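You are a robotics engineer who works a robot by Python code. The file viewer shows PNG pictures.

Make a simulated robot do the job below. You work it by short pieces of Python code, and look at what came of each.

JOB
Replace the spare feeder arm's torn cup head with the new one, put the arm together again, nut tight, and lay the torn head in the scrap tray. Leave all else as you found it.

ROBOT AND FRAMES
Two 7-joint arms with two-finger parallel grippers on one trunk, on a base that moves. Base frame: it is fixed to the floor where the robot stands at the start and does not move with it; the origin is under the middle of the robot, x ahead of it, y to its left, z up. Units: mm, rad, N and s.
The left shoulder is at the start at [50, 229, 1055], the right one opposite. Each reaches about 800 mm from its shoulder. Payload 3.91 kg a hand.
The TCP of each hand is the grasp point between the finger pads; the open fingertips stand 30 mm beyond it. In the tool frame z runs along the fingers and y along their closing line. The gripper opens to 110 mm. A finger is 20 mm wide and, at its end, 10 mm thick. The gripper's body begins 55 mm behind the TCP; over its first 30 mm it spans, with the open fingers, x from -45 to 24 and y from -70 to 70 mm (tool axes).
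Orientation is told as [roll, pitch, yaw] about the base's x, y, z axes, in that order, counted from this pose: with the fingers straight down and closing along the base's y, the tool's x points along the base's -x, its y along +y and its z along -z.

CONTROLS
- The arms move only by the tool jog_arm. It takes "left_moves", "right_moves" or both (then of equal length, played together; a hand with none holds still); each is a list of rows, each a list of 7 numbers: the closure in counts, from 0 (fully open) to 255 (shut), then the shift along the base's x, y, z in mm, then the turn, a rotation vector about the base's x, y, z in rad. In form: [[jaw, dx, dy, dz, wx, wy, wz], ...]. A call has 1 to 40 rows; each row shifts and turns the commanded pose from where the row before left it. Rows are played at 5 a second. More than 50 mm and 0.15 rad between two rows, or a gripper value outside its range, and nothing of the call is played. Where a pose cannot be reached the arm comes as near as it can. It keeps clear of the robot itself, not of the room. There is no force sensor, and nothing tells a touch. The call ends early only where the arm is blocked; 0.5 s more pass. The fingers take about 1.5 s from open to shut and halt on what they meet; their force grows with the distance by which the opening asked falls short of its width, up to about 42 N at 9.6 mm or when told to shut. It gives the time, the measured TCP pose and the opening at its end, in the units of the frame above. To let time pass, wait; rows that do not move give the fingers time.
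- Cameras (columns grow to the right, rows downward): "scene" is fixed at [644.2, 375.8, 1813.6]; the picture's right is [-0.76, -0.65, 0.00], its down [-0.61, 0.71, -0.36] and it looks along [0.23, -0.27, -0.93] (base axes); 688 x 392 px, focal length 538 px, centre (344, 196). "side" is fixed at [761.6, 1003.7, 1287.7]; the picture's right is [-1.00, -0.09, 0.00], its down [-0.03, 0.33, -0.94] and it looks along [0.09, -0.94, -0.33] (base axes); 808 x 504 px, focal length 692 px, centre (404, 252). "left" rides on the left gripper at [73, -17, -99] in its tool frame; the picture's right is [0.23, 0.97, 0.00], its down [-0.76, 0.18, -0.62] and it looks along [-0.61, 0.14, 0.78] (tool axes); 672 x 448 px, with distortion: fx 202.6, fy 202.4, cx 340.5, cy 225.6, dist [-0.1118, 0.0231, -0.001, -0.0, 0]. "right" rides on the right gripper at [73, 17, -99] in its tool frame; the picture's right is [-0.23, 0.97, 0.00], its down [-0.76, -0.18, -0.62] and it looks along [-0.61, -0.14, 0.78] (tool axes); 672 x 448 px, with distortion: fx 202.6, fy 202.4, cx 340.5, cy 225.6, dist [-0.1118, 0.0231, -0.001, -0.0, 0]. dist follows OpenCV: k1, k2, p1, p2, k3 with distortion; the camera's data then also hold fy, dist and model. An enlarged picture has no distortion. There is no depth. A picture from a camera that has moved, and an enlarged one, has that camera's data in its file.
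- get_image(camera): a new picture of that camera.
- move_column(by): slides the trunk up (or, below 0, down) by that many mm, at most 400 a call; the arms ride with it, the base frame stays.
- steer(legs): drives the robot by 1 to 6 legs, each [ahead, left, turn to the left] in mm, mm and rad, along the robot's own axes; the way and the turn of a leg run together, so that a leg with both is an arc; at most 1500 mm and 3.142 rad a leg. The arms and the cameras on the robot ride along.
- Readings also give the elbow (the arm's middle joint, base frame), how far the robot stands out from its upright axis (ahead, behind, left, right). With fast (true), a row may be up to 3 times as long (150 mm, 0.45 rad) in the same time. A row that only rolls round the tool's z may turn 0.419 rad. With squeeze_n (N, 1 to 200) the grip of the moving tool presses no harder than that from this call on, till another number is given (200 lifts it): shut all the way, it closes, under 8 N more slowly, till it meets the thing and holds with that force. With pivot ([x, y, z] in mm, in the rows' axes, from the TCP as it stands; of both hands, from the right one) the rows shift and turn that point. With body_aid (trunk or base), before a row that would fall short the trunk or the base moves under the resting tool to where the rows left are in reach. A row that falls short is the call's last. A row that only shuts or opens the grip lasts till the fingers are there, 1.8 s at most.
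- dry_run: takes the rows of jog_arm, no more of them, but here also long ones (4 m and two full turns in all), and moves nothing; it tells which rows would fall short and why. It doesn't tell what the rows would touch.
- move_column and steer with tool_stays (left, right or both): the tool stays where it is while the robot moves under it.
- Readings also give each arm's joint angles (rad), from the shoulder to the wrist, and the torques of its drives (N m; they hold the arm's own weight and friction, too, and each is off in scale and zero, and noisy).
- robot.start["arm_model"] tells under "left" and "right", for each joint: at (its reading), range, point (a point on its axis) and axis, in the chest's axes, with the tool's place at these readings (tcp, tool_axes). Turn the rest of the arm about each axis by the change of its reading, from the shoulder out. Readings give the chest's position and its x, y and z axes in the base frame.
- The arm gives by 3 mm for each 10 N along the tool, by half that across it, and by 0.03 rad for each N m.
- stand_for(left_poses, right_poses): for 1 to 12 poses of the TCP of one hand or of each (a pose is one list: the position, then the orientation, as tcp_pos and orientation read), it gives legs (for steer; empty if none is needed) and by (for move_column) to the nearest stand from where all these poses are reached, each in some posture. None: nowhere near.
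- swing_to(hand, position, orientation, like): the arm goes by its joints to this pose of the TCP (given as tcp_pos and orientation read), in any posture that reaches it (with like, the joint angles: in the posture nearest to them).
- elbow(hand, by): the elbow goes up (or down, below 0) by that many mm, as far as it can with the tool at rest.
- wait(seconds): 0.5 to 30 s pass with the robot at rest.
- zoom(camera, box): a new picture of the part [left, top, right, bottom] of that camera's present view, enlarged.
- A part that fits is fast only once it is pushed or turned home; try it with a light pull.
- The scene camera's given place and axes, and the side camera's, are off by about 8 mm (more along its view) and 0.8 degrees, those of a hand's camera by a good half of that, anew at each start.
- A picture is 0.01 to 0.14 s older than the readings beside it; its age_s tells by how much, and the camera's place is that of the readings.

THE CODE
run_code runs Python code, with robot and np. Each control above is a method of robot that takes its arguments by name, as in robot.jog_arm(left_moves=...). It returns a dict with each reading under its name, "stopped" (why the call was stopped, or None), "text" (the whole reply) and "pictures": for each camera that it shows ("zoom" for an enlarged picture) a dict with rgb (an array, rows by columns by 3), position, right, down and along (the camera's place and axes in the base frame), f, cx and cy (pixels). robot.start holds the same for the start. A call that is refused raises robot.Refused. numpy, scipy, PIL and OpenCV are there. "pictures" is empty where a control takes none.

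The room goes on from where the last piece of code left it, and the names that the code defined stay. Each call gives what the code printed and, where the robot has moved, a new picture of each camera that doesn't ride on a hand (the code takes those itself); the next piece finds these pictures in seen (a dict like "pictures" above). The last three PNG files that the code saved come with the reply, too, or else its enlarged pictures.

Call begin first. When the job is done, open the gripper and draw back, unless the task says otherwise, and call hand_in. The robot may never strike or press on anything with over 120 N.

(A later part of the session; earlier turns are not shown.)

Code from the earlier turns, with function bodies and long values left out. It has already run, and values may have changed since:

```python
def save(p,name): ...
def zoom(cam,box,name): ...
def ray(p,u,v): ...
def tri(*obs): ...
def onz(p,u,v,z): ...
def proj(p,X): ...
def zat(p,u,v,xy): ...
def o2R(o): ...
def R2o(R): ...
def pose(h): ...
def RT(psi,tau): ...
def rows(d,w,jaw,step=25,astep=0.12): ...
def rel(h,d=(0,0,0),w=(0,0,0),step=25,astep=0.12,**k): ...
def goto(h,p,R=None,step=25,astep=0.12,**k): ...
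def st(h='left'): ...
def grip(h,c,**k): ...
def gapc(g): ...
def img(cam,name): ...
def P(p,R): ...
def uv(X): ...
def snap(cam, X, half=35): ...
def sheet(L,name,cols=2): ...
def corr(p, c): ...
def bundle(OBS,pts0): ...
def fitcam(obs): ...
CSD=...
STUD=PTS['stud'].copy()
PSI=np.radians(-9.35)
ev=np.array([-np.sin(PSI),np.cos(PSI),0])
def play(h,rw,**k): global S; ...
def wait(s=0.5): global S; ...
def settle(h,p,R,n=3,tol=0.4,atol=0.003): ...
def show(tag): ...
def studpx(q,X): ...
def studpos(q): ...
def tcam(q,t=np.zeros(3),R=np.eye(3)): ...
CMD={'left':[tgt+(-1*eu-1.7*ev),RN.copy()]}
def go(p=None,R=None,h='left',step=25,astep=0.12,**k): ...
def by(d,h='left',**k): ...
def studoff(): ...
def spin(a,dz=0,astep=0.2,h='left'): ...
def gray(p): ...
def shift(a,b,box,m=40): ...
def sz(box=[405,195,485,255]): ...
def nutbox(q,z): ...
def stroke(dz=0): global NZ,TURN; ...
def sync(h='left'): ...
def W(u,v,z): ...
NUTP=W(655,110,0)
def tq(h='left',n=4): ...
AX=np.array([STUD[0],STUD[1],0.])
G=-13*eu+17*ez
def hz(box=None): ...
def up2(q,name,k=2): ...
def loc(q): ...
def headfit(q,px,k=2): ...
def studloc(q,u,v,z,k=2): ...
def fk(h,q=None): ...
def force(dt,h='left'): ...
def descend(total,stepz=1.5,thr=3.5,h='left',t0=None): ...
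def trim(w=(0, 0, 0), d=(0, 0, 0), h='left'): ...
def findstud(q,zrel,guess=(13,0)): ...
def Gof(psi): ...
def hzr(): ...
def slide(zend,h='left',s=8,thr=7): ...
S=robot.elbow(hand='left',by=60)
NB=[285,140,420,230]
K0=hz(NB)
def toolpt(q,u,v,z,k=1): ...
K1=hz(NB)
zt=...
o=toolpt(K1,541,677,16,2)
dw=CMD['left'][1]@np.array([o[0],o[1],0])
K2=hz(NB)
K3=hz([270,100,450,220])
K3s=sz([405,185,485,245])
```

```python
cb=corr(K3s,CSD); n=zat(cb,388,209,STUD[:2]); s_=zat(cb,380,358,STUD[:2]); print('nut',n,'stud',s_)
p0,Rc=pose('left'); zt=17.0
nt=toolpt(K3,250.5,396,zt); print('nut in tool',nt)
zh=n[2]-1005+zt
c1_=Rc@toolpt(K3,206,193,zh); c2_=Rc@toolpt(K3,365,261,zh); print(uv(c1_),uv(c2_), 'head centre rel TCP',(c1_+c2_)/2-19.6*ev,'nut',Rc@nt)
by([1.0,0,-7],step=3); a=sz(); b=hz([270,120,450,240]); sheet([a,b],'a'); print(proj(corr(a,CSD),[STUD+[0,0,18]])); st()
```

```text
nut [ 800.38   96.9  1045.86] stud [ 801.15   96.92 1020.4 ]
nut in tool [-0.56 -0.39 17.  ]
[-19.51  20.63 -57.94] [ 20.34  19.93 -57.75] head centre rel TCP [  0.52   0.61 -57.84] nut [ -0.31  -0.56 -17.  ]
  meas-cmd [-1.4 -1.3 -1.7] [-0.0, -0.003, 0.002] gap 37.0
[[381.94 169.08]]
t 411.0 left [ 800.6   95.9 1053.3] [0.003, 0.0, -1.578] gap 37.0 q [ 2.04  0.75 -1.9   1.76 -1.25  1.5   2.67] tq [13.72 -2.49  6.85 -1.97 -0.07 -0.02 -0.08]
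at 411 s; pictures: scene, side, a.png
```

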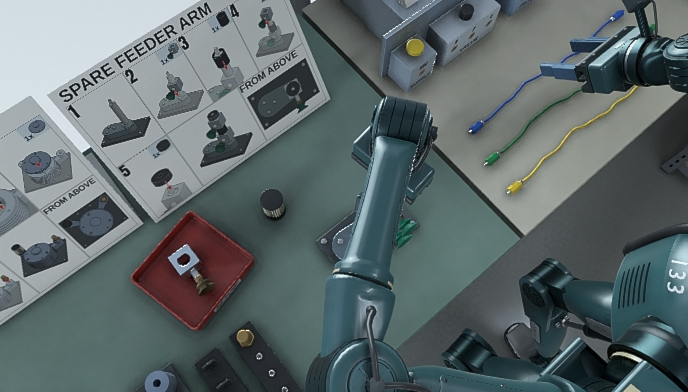

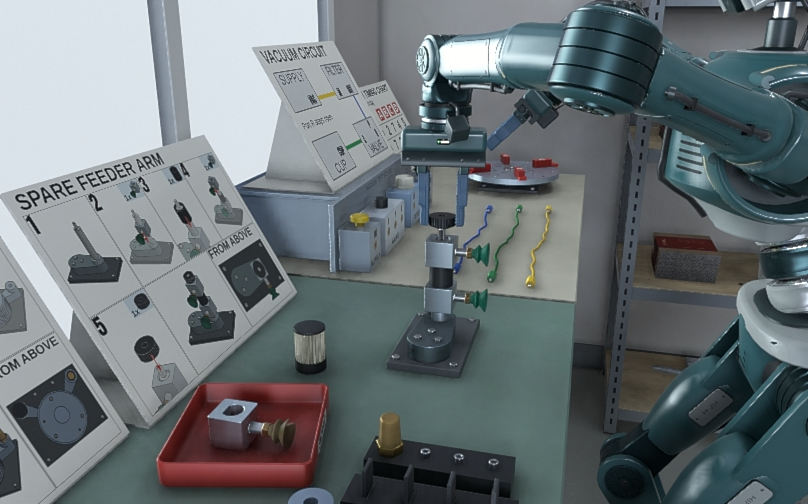

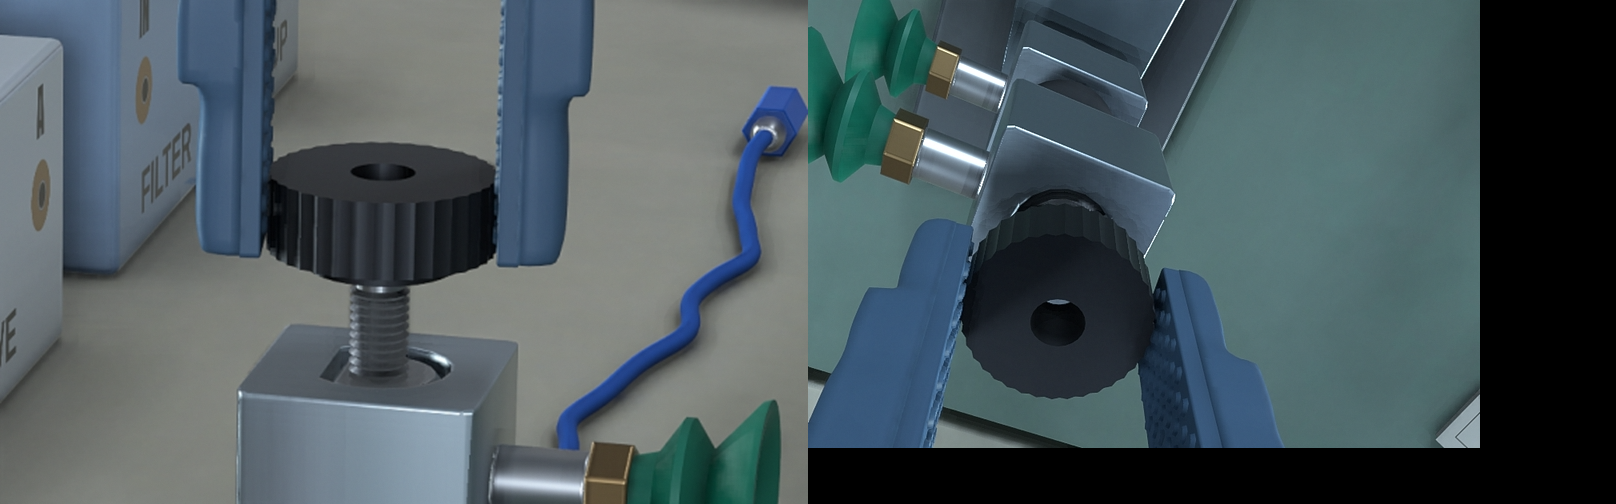

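```python
by([0,0.7,0]); print(descend(16,stepz=1.5,thr=4)); st()
a=sz(); b=hz([270,120,450,240]); sheet([a,b],'a'); print(proj(corr(a,CSD),[STUD+[0,0,6]]))
```

```text
meas-cmd [-1.3 -2.  -1.5] [-0.0, -0.005, 0.002] gap 37.0
   z 1053.9 F [-0.2  0.   0.3]
   z 1051.5 F [-0.1  0.3  0.4]
   z 1050.2 F [-0.3  0.2  1.1]
   z 1047.3 F [-0.1 -0.   0.2]
   z 1047.5 F [-0.1  0.1  0.5]
   z 1046.5 F [-0.3  0.1  0.4]
   z 1043.9 F [ 0.3 -0.2  0.1]
   z 1043.9 F [-0.4  0.4  4.8]
True
t 420.4 left [ 801.    97.4 1043.9] [0.005, 0.0, -1.578] gap 37.0 q [ 2.02  0.75 -1.91  1.77 -1.26  1.49  2.67] tq [12.06 -2.52  5.67 -1.24 -0.01 -0.03 -0.09]
[[380.4  239.31]]
at 420 s; pictures: scene, side, a.png
```

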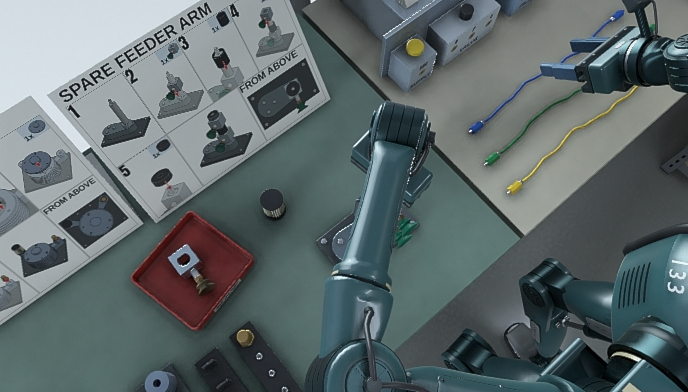

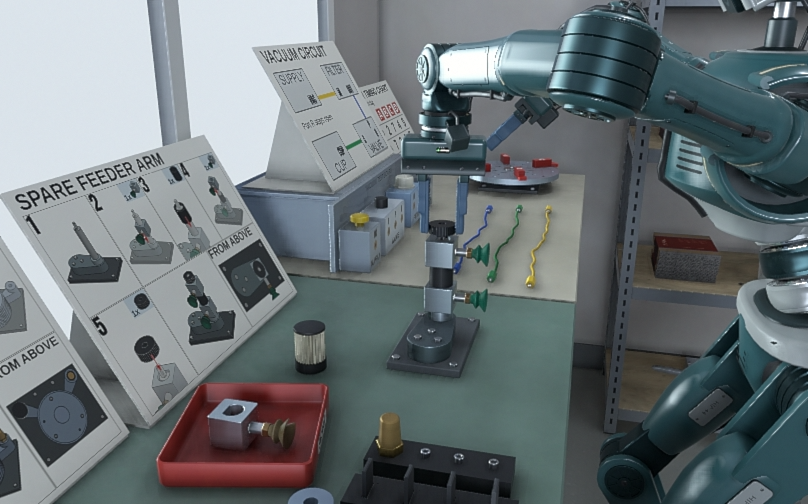

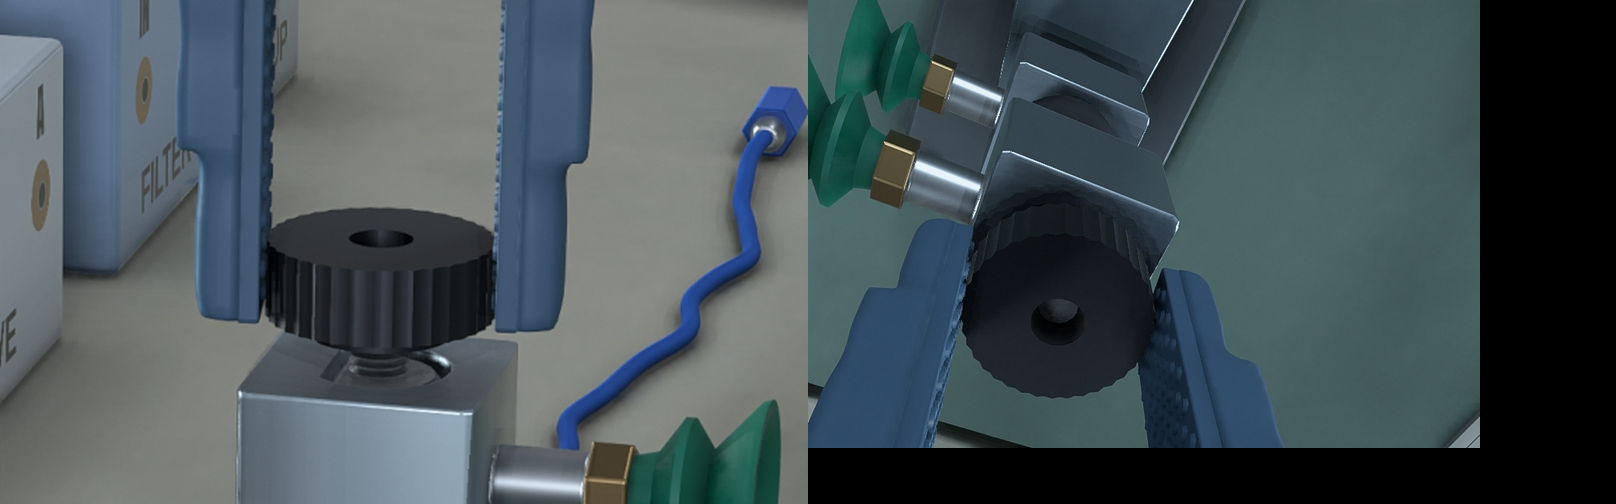

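```python
ON=0; K4=a
for i in range(3):
    spin(-5.34/3,-0.4,astep=0.2); ON+=5.34/3
grip('left',gapc(52)); st(); spin(5.34,0,astep=0.35)
a=sz(); print(shift(K4,a,[300,215,460,275])); sheet([K4,a],'a'); st()
```

```text
spin -1.78 meas-cmd [ 0.1 -0.5  1.7] [-0.003, -0.0, 0.006] gap 37.0 q7 0.916 tq7 -0.08
  spin -1.78 meas-cmd [ 0.1 -1.2 -0.2] [0.001, 0.006, -0.002] gap 37.0 q7 -0.859 tq7 -0.07
  spin -1.78 meas-cmd [-0.8 -1.   0.7] [0.006, -0.001, 0.006] gap 37.0 q7 -2.616 tq7 -0.06
t 427.3 left [ 801.6   97.1 1042.1] [0.006, 0.001, -0.633] gap 52.2 q [ 1.76  0.78 -1.58  1.77 -1.42  1.67 -2.62] tq [13.35 -1.89  6.72 -0.94 -0.01 -0.01  0.03]
  spin 5.34 meas-cmd [-1.3  0.7  1.2] [-0.004, -0.006, 0.006] gap 52.2 q7 2.679 tq7 -0.14
(0, 7, 0.85)
t 430.9 left [ 801.    98.5 1043. ] [0.006, -0.004, -1.574] gap 52.2 q [ 2.01  0.76 -1.91  1.77 -1.27  1.48  2.68] tq [12.62 -2.5   6.39 -1.82 -0.11 -0.02 -0.14]
at 431 s; pictures: scene, side, a.png
```

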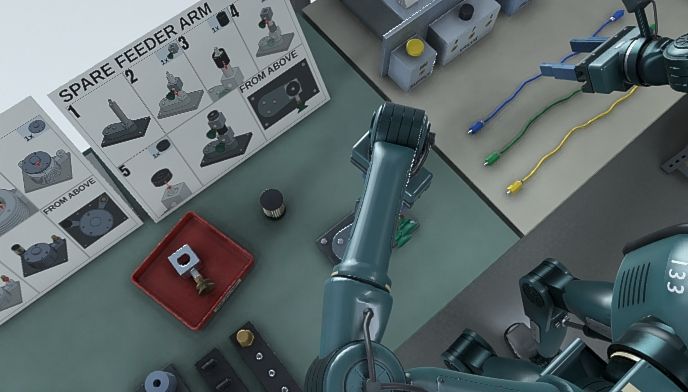

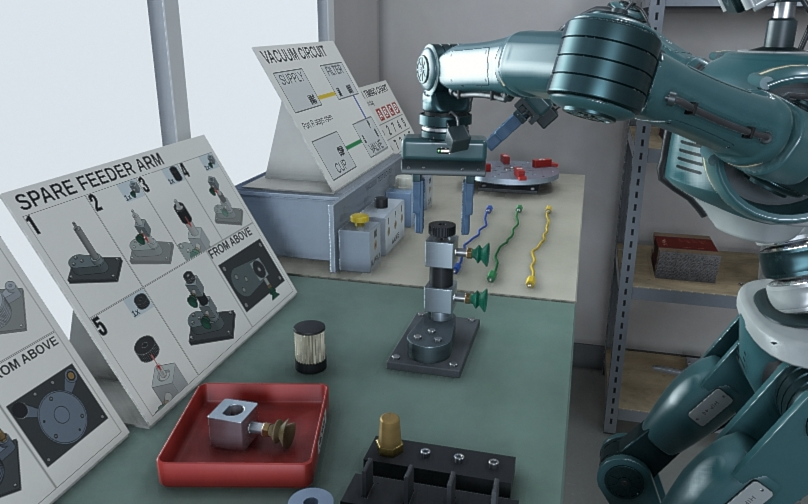

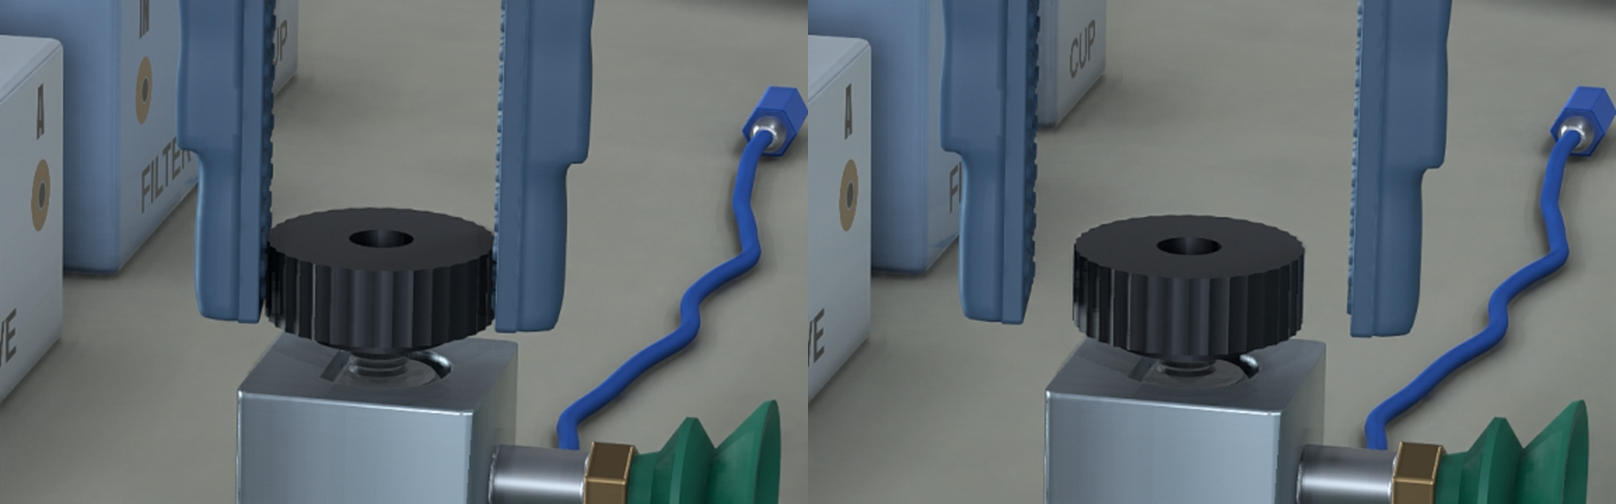

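```python
L=[]
def onstroke(n=3,lim=0.35):
    global ON
    grip('left',255)
    for i in range(n):
        spin(-5.34/n,-1.25/n,astep=0.2); ON+=5.34/n
        if abs(S['left_joint torques'][6])>lim: return True
    grip('left',gapc(52)); spin(5.34,-0.3,astep=0.35)
    a=sz(); L.append(a); print('turns',ON/2/np.pi,'sunk px',shift(K4,a,[300,215,460,275],m=50),pose('left')[0]); return False
by([0,0,-0.7])
for k in range(2):
    if onstroke(): break
sheet(L,'a')
```

```text
meas-cmd [-1.3  0.6  2. ] [-0.005, -0.006, -0.0] gap 52.2
  spin -1.78 meas-cmd [-0.   0.1  0.8] [-0.007, 0.002, 0.003] gap 36.6 q7 0.908 tq7 0.05
  spin -1.78 meas-cmd [-1.  -1.7  1.7] [0.003, 0.002, 0.001] gap 36.6 q7 -0.853 tq7 -0.13
  spin -1.78 meas-cmd [-0.  -2.3  1.2] [0.004, -0.002, 0.006] gap 36.6 q7 -2.618 tq7 -0.15
  spin 5.34 meas-cmd [-0.6 -0.1  3. ] [-0.002, -0.007, 0.007] gap 52.1 q7 2.679 tq7 -0.09
turns 1.6997747922214421 sunk px (-2, 15, 0.94) [ 801.6   97.6 1042.5]
  spin -1.78 meas-cmd [-0.2 -0.8  1.5] [-0.005, 0.001, -0.001] gap 36.2 q7 0.902 tq7 -0.16
  spin -1.78 meas-cmd [-1.7 -2.6  3.3] [-0.003, 0.007, -0.001] gap 36.2 q7 -0.855 tq7 -0.11
  spin -1.78 meas-cmd [-1.9  0.5  2.5] [0.007, -0.001, 0.005] gap 36.2 q7 -2.618 tq7 -0.09
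  spin 5.34 meas-cmd [-0.8 -0.2  3.2] [-0.0, -0.003, 0.011] gap 52.1 q7 2.686 tq7 -0.07
turns 2.5496621883321633 sunk px (2, 22, 0.89) [ 801.4   97.6 1041.2]
at 456 s; pictures: scene, side, a.png
```

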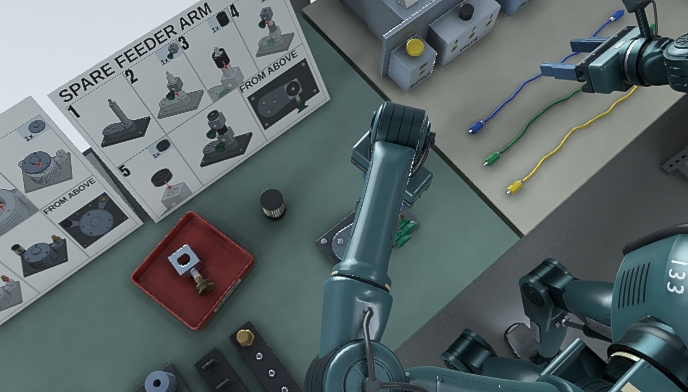

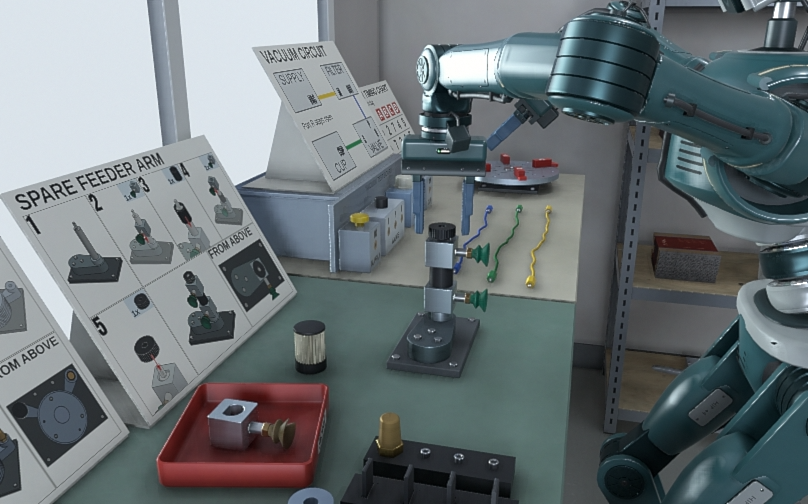

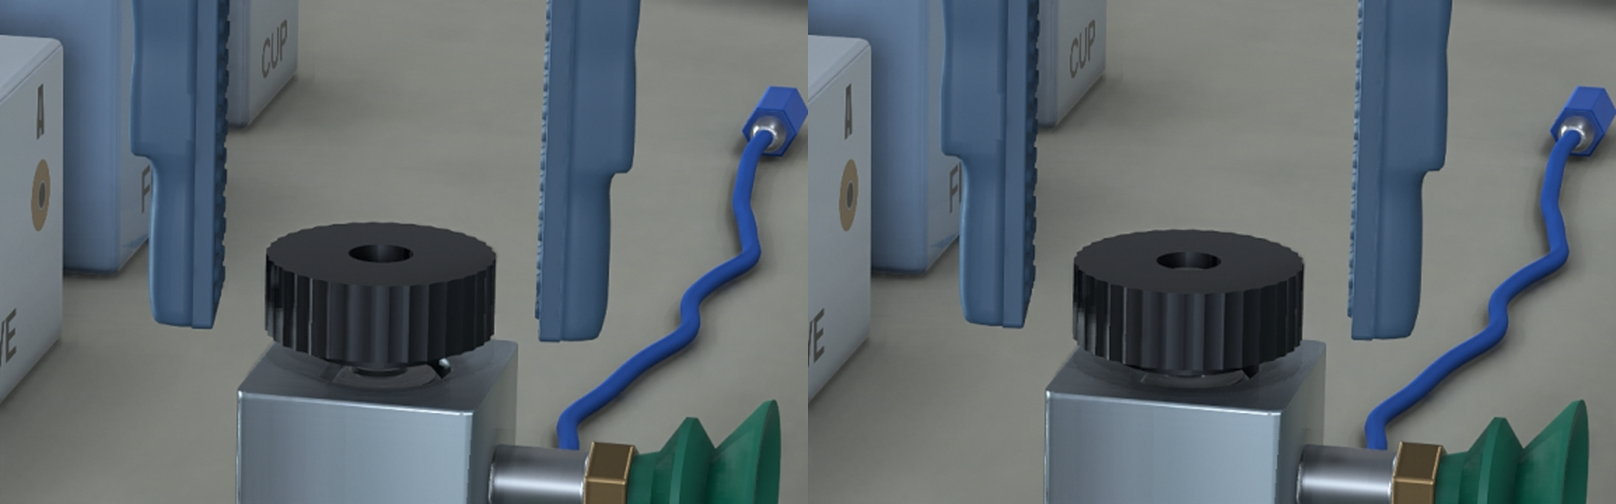

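```python
by([0,0,-2.5]); L=[sz()]
print(onstroke(n=5)); sheet(L,'a'); st()
```

```text
meas-cmd [-1.1 -1.4  4.8] [0.001, -0.004, 0.007] gap 52.1
  spin -1.07 meas-cmd [-0.2 -0.6  4.7] [-0.005, -0.004, 0.003] gap 36.5 q7 1.621 tq7 -0.16
  spin -1.07 meas-cmd [-0.6 -0.7  4.7] [-0.004, -0.0, 0.005] gap 36.4 q7 0.564 tq7 -0.07
  spin -1.07 meas-cmd [-1.8 -0.5  4.9] [-0.005, 0.003, 0.006] gap 36.4 q7 -0.496 tq7 -0.14
  spin -1.07 meas-cmd [-1.5 -0.8  4.8] [0.001, 0.005, 0.005] gap 36.4 q7 -1.559 tq7 0.0
  spin -1.07 meas-cmd [-1.5 -1.   4.9] [0.004, 0.001, 0.003] gap 36.4 q7 -2.625 tq7 0.03
  spin 5.34 meas-cmd [-0.9 -0.8  6.8] [-0.002, -0.004, 0.011] gap 52.0 q7 2.686 tq7 -0.03
turns 3.3995495844428856 sunk px (-4, 28, 0.5) [ 801.2   97.  1040.7]
False
t 470.7 left [ 801.2   97.  1040.7] [0.004, -0.002, -1.569] gap 52.0 q [ 2.    0.76 -1.9   1.77 -1.27  1.49  2.69] tq [13.57 -2.31  6.35 -2.55 -0.03  0.12 -0.03]
at 471 s; pictures: scene, side, a.png
```

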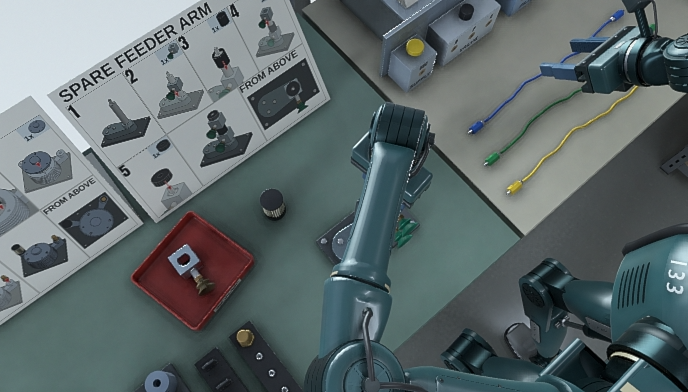

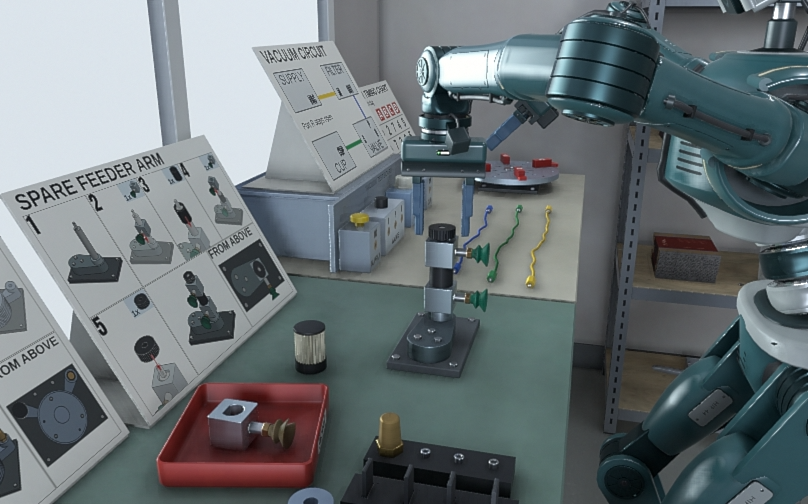

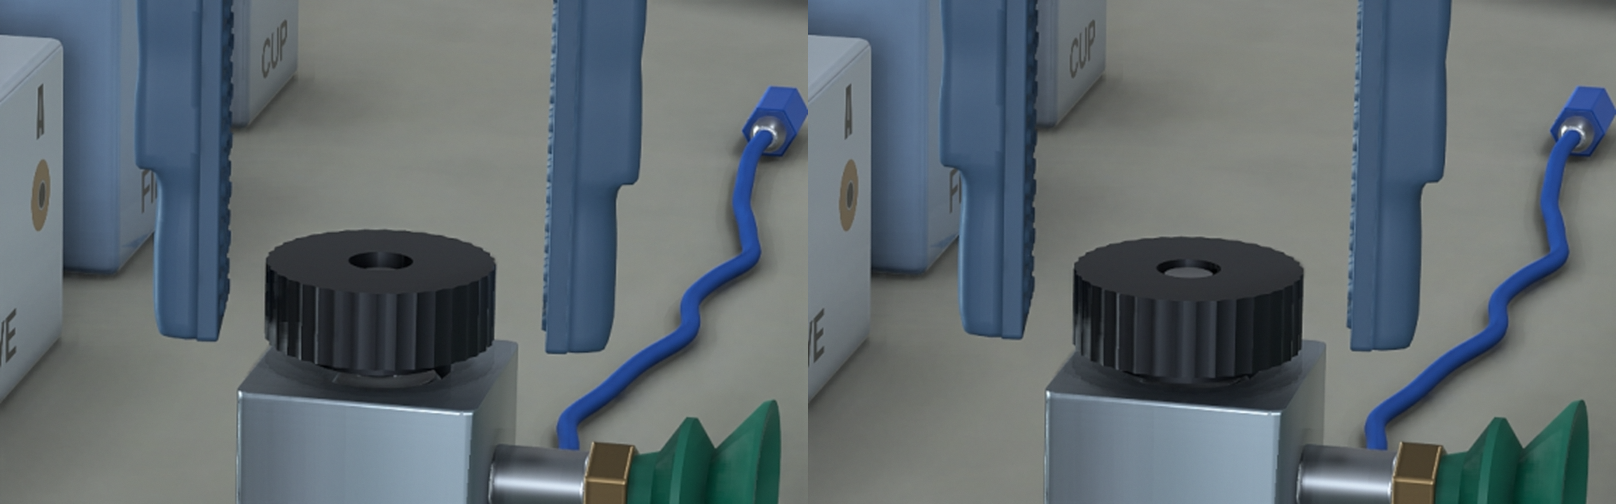

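```python
by([0,0,-2.2]); grip('left',255); st(); tot=0
while tot<5.2:
    t=abs(S['left_joint torques'][6])
    a_=0.6 if tot<2.3 else (0.2 if t<0.25 else 0.08)
    spin(-a_,-a_*0.24,astep=0.1 if a_<0.5 else 0.2); tot+=a_; ON+=a_
    if abs(S['left_joint torques'][6])>0.7: break
print(tot,ON/2/np.pi,tq()); sheet([sz(),hz(NB)],'a')
```

```text
meas-cmd [ 0.3 -0.8  5.8] [-0.002, -0.005, 0.007] gap 52.0
t 472.3 left [ 802.    96.7 1037.4] [0.006, 0.0, -1.573] gap 36.9 q [ 2.    0.76 -1.9   1.77 -1.28  1.48  2.68] tq [13.32 -2.1   6.36 -1.91 -0.1  -0.01 -0.07]
  spin -0.6 meas-cmd [ 0.4 -1.   5.6] [-0.004, -0.004, -0.0] gap 36.9 q7 2.08 tq7 0.09
  spin -0.6 meas-cmd [ 0.6 -1.1  5.6] [-0.003, 0.001, 0.004] gap 36.9 q7 1.492 tq7 -0.15
  spin -0.6 meas-cmd [ 0.3 -0.6  4.8] [-0.004, 0.001, 0.004] gap 36.9 q7 0.895 tq7 -0.08
  spin -0.6 meas-cmd [ 0.1 -0.9  4.8] [-0.001, 0.004, -0.002] gap 36.9 q7 0.293 tq7 -0.09
  spin -0.2 meas-cmd [ 0.1 -1.   4.8] [-0.001, 0.004, 0.005] gap 36.9 q7 0.103 tq7 -0.16
  spin -0.2 meas-cmd [-0.  -1.1  4.8] [-0.002, 0.0, -0.0] gap 36.9 q7 -0.099 tq7 -0.12
  spin -0.2 meas-cmd [-0.1 -1.2  4.8] [-0.001, 0.002, 0.003] gap 36.9 q7 -0.293 tq7 -0.1
  spin -0.2 meas-cmd [-0.4 -1.8  6.8] [0.001, 0.002, 0.002] gap 36.8 q7 -0.494 tq7 -0.14
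  spin -0.2 meas-cmd [-0.5 -1.7  6.8] [-0.002, 0.001, 0.001] gap 36.8 q7 -0.693 tq7 -0.03
  spin -0.2 meas-cmd [-0.7 -1.7  6.8] [-0.003, 0.003, -0.0] gap 36.8 q7 -0.894 tq7 -0.16
  spin -0.2 meas-cmd [-0.8 -1.7  6.9] [-0.0, 0.003, 0.004] gap 36.8 q7 -1.084 tq7 -0.02
  spin -0.2 meas-cmd [-0.6 -1.4  7. ] [-0.002, 0.007, 0.007] gap 36.8 q7 -1.285 tq7 -0.26
  spin -0.08 meas-cmd [-0.4 -0.4  5.9] [0.005, 0.002, 0.008] gap 36.4 q7 -1.361 tq7 -0.06
  spin -0.2 meas-cmd [-0.3 -0.6  6.1] [0.003, -0.001, 0.011] gap 35.9 q7 -1.562 tq7 -0.29
  spin -0.08 meas-cmd [-0.3 -0.6  6.1] [0.004, -0.001, 0.014] gap 35.9 q7 -1.641 tq7 -0.32
  spin -0.08 meas-cmd [-0.2 -0.7  6. ] [0.001, 0.003, 0.007] gap 35.9 q7 -1.724 tq7 -0.36
  spin -0.08 meas-cmd [-0.2 -0.7  6. ] [0.003, 0.002, 0.014] gap 35.9 q7 -1.798 tq7 -0.33
  spin -0.08 meas-cmd [-0.4 -0.8  6.2] [0.001, 0.0, 0.013] gap 35.9 q7 -1.876 tq7 -0.38
  spin -0.08 meas-cmd [-0.4 -0.8  6.2] [0.002, 0.001, 0.015] gap 35.9 q7 -1.951 tq7 -0.4
  spin -0.08 meas-cmd [-0.4 -0.9  6.2] [-0.002, -0.001, 0.01] gap 35.9 q7 -2.037 tq7 -0.36
  spin -0.08 meas-cmd [-0.4 -0.9  6.2] [-0.001, 0.0, 0.015] gap 35.9 q7 -2.114 tq7 -0.38
  spin -0.08 meas-cmd [-0.5 -0.9  6.2] [0.001, 0.001, 0.019] gap 35.9 q7 -2.187 tq7 -0.44
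  spin -0.08 meas-cmd [-0.6 -0.   5.9] [0.0, 0.0, 0.016] gap 35.9 q7 -2.269 tq7 -0.46
  spin -0.08 meas-cmd [-0.7 -0.   5.9] [-0.002, -0.0, 0.018] gap 35.9 q7 -2.347 tq7 -0.51
  spin -0.08 meas-cmd [-0.8 -0.1  5.9] [-0.004, -0.001, 0.016] gap 35.9 q7 -2.428 tq7 -0.54
  spin -0.08 meas-cmd [-0.7 -0.   5.9] [-0.0, 0.001, 0.018] gap 35.9 q7 -2.508 tq7 -0.5
5.240000000000002 4.233521486244413 [16.51 -0.77  8.78 -1.02  0.07  0.59 -0.37]
at 493 s; pictures: scene, side, a.png
```

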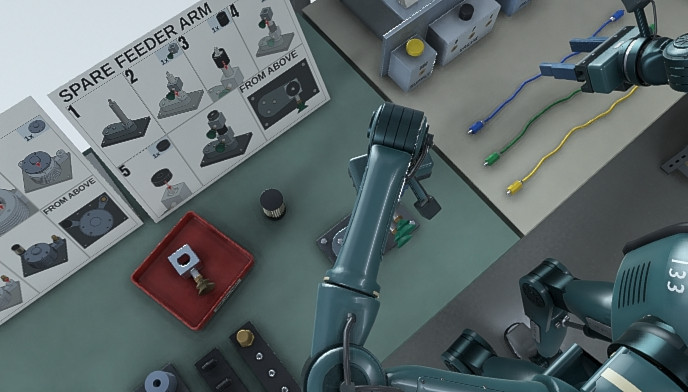

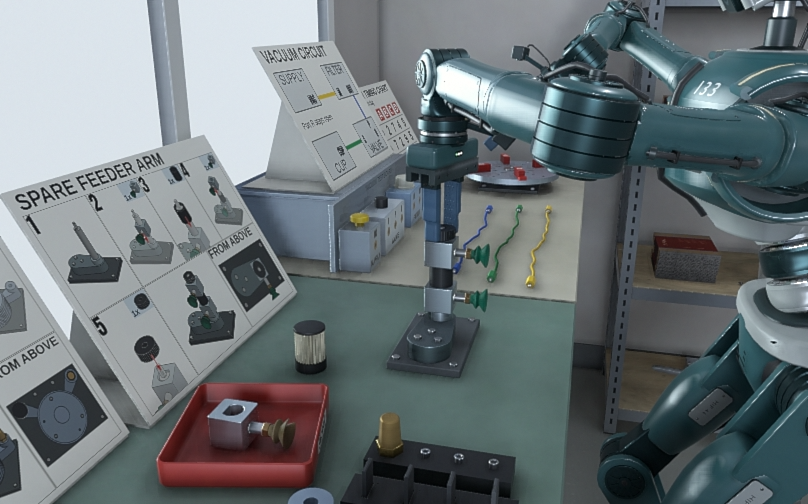

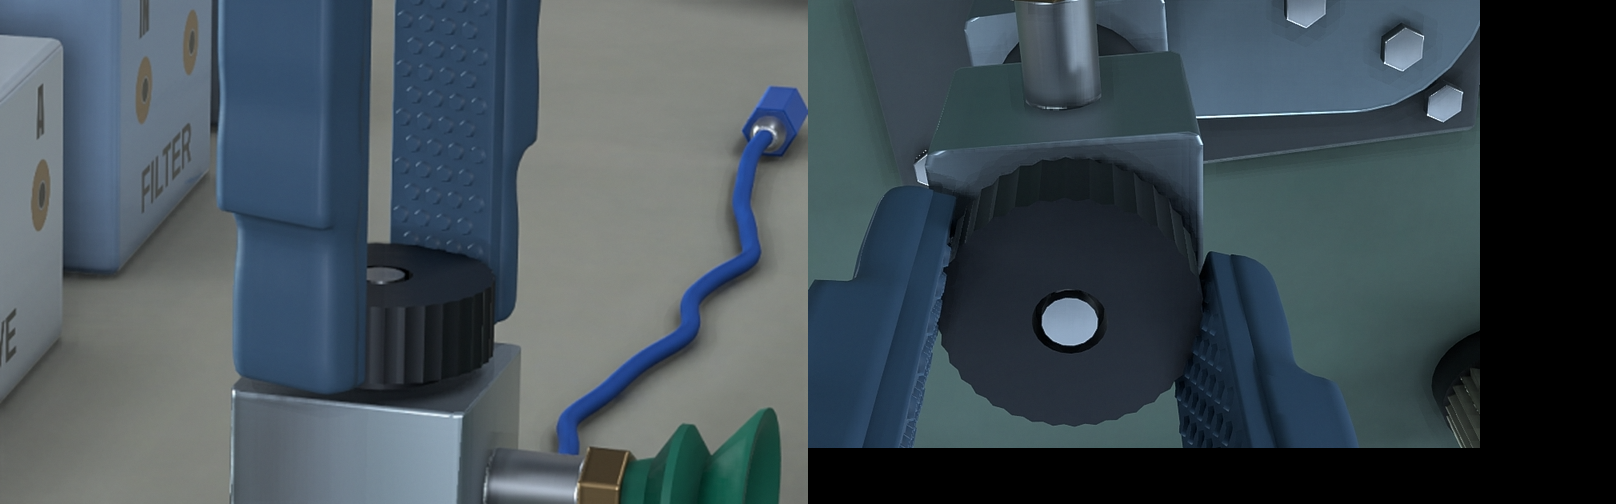

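```python
grip('left',gapc(52)); sync(); by([0,0,1.0]); spin(2.05,0,astep=0.3); st()
K5=hz([270,120,450,240]); up2(K5,'a'); zoom('side',[380,215,500,385],'b'); 
```

```text
meas-cmd [ 0.   0.  -1.1] [0.0, 0.0, 0.0] gap 52.4
  spin 2.05 meas-cmd [-0.3 -0.1 -1.3] [0.004, 0.003, 0.004] gap 52.4 q7 -0.482 tq7 -0.07
t 496.7 left [ 801.    96.9 1038.2] [0.006, -0.004, 1.521] gap 52.4 q [ 1.83  0.78 -1.68  1.76 -1.37  1.62 -0.48] tq [13.48 -1.84  6.84 -1.47  0.06  0.   -0.07]
at 497 s; pictures: scene, side, a.png, b.png
```

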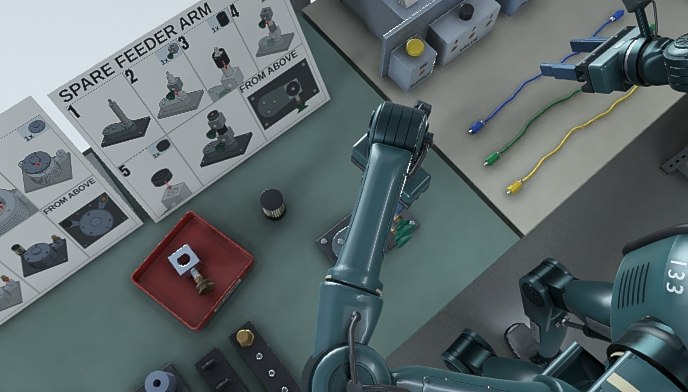

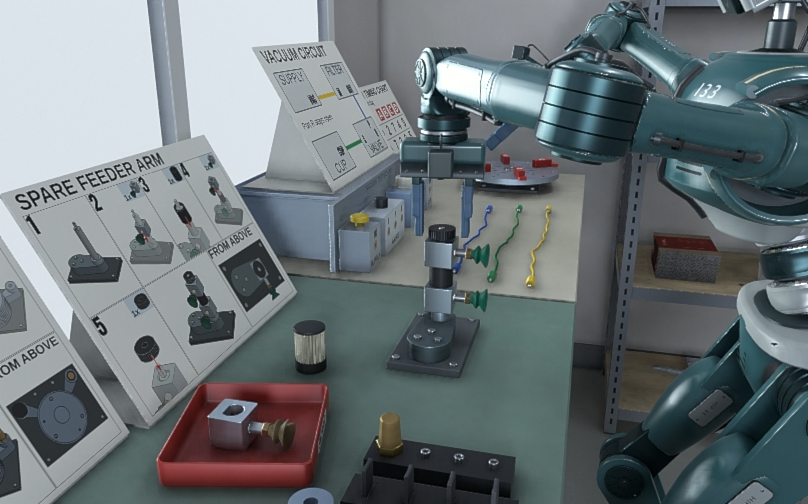

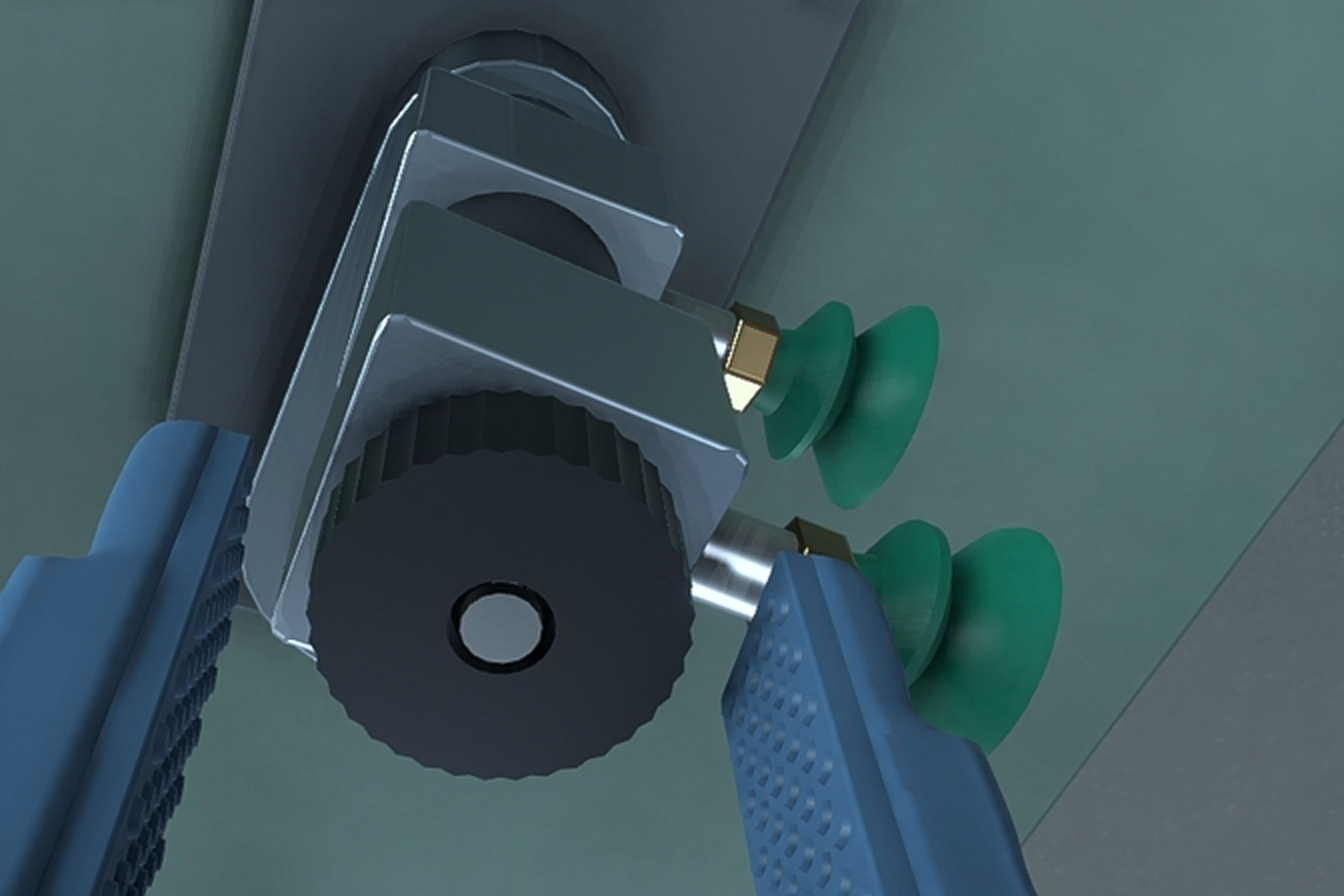

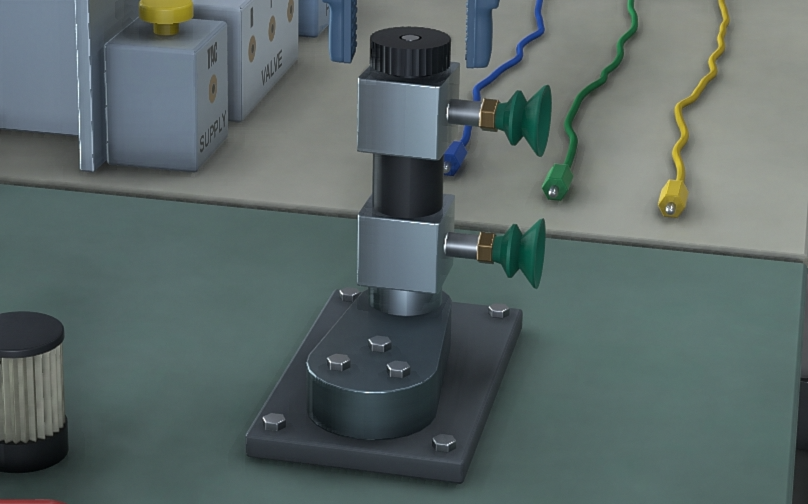

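```python
c=tcam(K5,*pose('left'))
for z,a,b in [(1005,(402,316),(725,445)),(937,(430,132),(668,222))]:
    d=uv(onz(c,a[0]/2,a[1]/2,z)-onz(c,b[0]/2,b[1]/2,z)); print(z,d,np.degrees(np.arctan2(d[1],d[0])))
print('stud in tool',toolpt(K5,501,627,17.8,2))
grip('left',255); st(); Ka=hz(NB); L=[Ka]; tot=0
for i in range(12):
    spin(-0.07,0,astep=0.1); tot+=0.07
    if i%4==3: L.append(hz(NB))
    if abs(S['left_joint torques'][6])>0.95: break
L.append(hz(NB)); print(tot,tq()); sheet(L,'a')
```

```text
1005 [34.55 -1.78  0.  ] -2.947811380390816
937 [34.37 -0.14  0.  ] -0.22707091640666988
stud in tool [ 1.1 -0.7 17.8]
t 497.6 left [ 801.1   96.8 1038.2] [0.005, -0.005, 1.52] gap 36.2 q [ 1.83  0.78 -1.68  1.76 -1.37  1.62 -0.48] tq [13.49 -2.04  6.96 -1.    0.04  0.03 -0.05]
  spin -0.07 meas-cmd [-0.2 -0.2 -1.3] [0.002, 0.003, 0.018] gap 36.2 q7 -0.536 tq7 -0.55
  spin -0.07 meas-cmd [-0.1 -0.2 -1.3] [0.003, 0.001, 0.016] gap 36.2 q7 -0.607 tq7 -0.63
  spin -0.07 meas-cmd [-0.1 -0.2 -1.4] [0.004, 0.002, 0.017] gap 36.2 q7 -0.675 tq7 -0.6
  spin -0.07 meas-cmd [-0.1 -0.2 -1.4] [0.004, 0.001, 0.018] gap 36.2 q7 -0.745 tq7 -0.59
  spin -0.07 meas-cmd [-0.1 -0.2 -1.4] [0.003, -0.0, 0.021] gap 36.2 q7 -0.81 tq7 -0.65
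  spin -0.07 meas-cmd [-0.  -0.3 -1.4] [0.004, 0.001, 0.019] gap 36.2 q7 -0.881 tq7 -0.59
  spin -0.07 meas-cmd [ 0.  -0.3 -1.4] [0.005, -0.002, 0.02] gap 36.2 q7 -0.949 tq7 -0.63
  spin -0.07 meas-cmd [ 0.  -0.3 -1.4] [0.005, 0.0, 0.021] gap 36.2 q7 -1.018 tq7 -0.75
  spin -0.07 meas-cmd [ 0.  -0.3 -1.4] [0.007, -0.001, 0.023] gap 36.2 q7 -1.082 tq7 -0.69
  spin -0.07 meas-cmd [ 0.  -0.3 -1.4] [0.005, -0.0, 0.022] gap 36.2 q7 -1.154 tq7 -0.76
  spin -0.07 meas-cmd [ 0.1 -0.3 -1.4] [0.001, 0.001, 0.017] gap 36.2 q7 -1.23 tq7 -0.81
  spin -0.07 meas-cmd [ 0.1 -0.3 -1.4] [0.002, 0.003, 0.023] gap 36.2 q7 -1.293 tq7 -0.83
0.8400000000000003 [13.32 -1.67  6.8  -0.48 -0.08  0.01 -0.61]
at 506 s; pictures: scene, side, a.png
```

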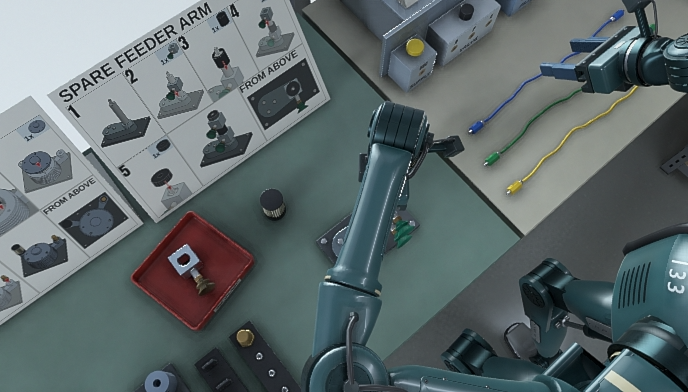

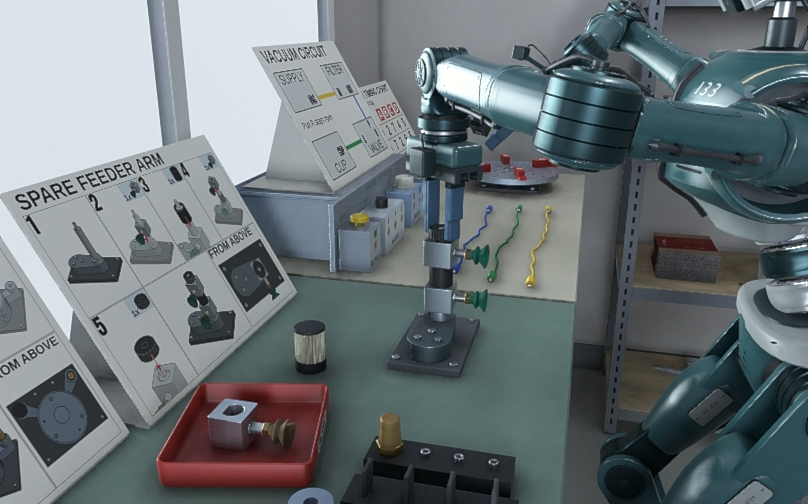

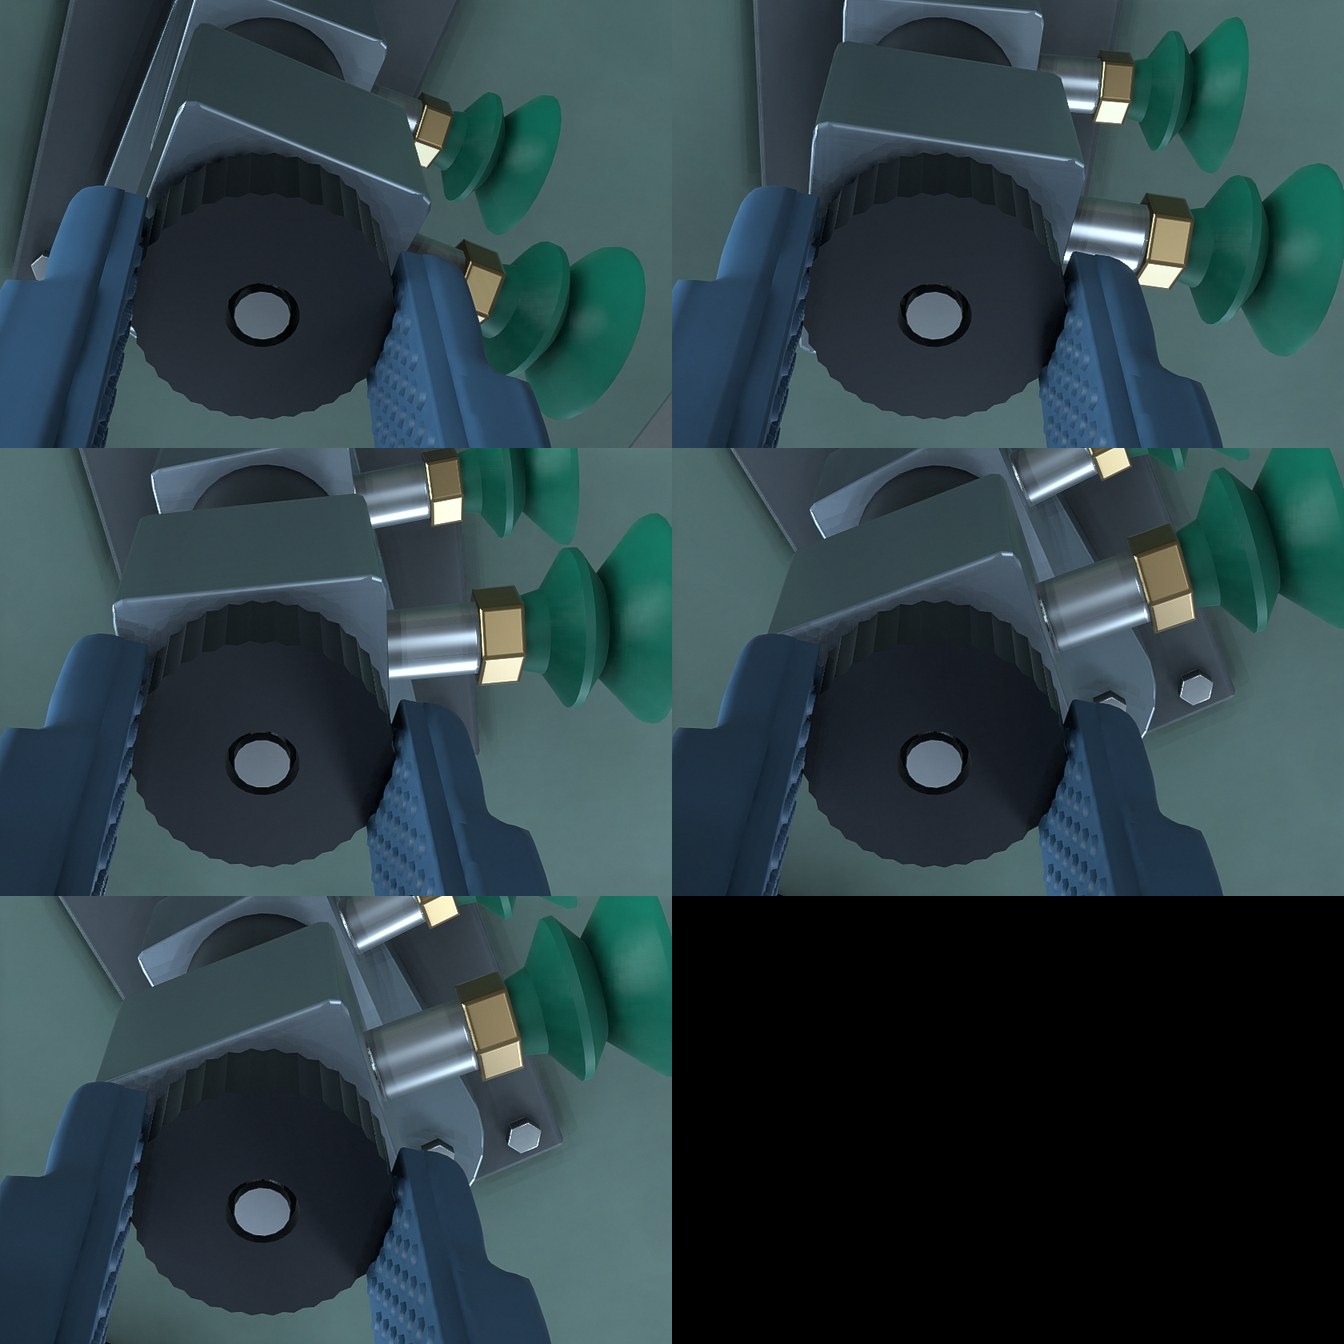

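```python
spin(0.02,0); grip('left',gapc(54)); sync(); spin(0.8,1.0,astep=0.3); st()
K6=hz([270,120,450,240]); up2(K6,'a'); zoom('side',[380,215,500,385],'b'); zoom('side',[405,195,485,255],'c')
```

```text
spin 0.02 meas-cmd [ 0.  -0.3 -1.4] [0.002, 0.002, -0.004] gap 36.2 q7 -1.3 tq7 0.08
  spin 0.8 meas-cmd [ 0.3  0.1 -0.3] [0.002, -0.0, 0.009] gap 54.3 q7 -0.499 tq7 -0.04
t 507.7 left [ 801.6   96.8 1038.7] [0.006, -0.002, 1.502] gap 54.3 q [ 1.83  0.78 -1.68  1.76 -1.37  1.62 -0.5 ] tq [13.05 -1.44  6.49 -1.49 -0.13  0.   -0.04]
at 508 s; pictures: scene, side, a.png, b.png, c.png
```

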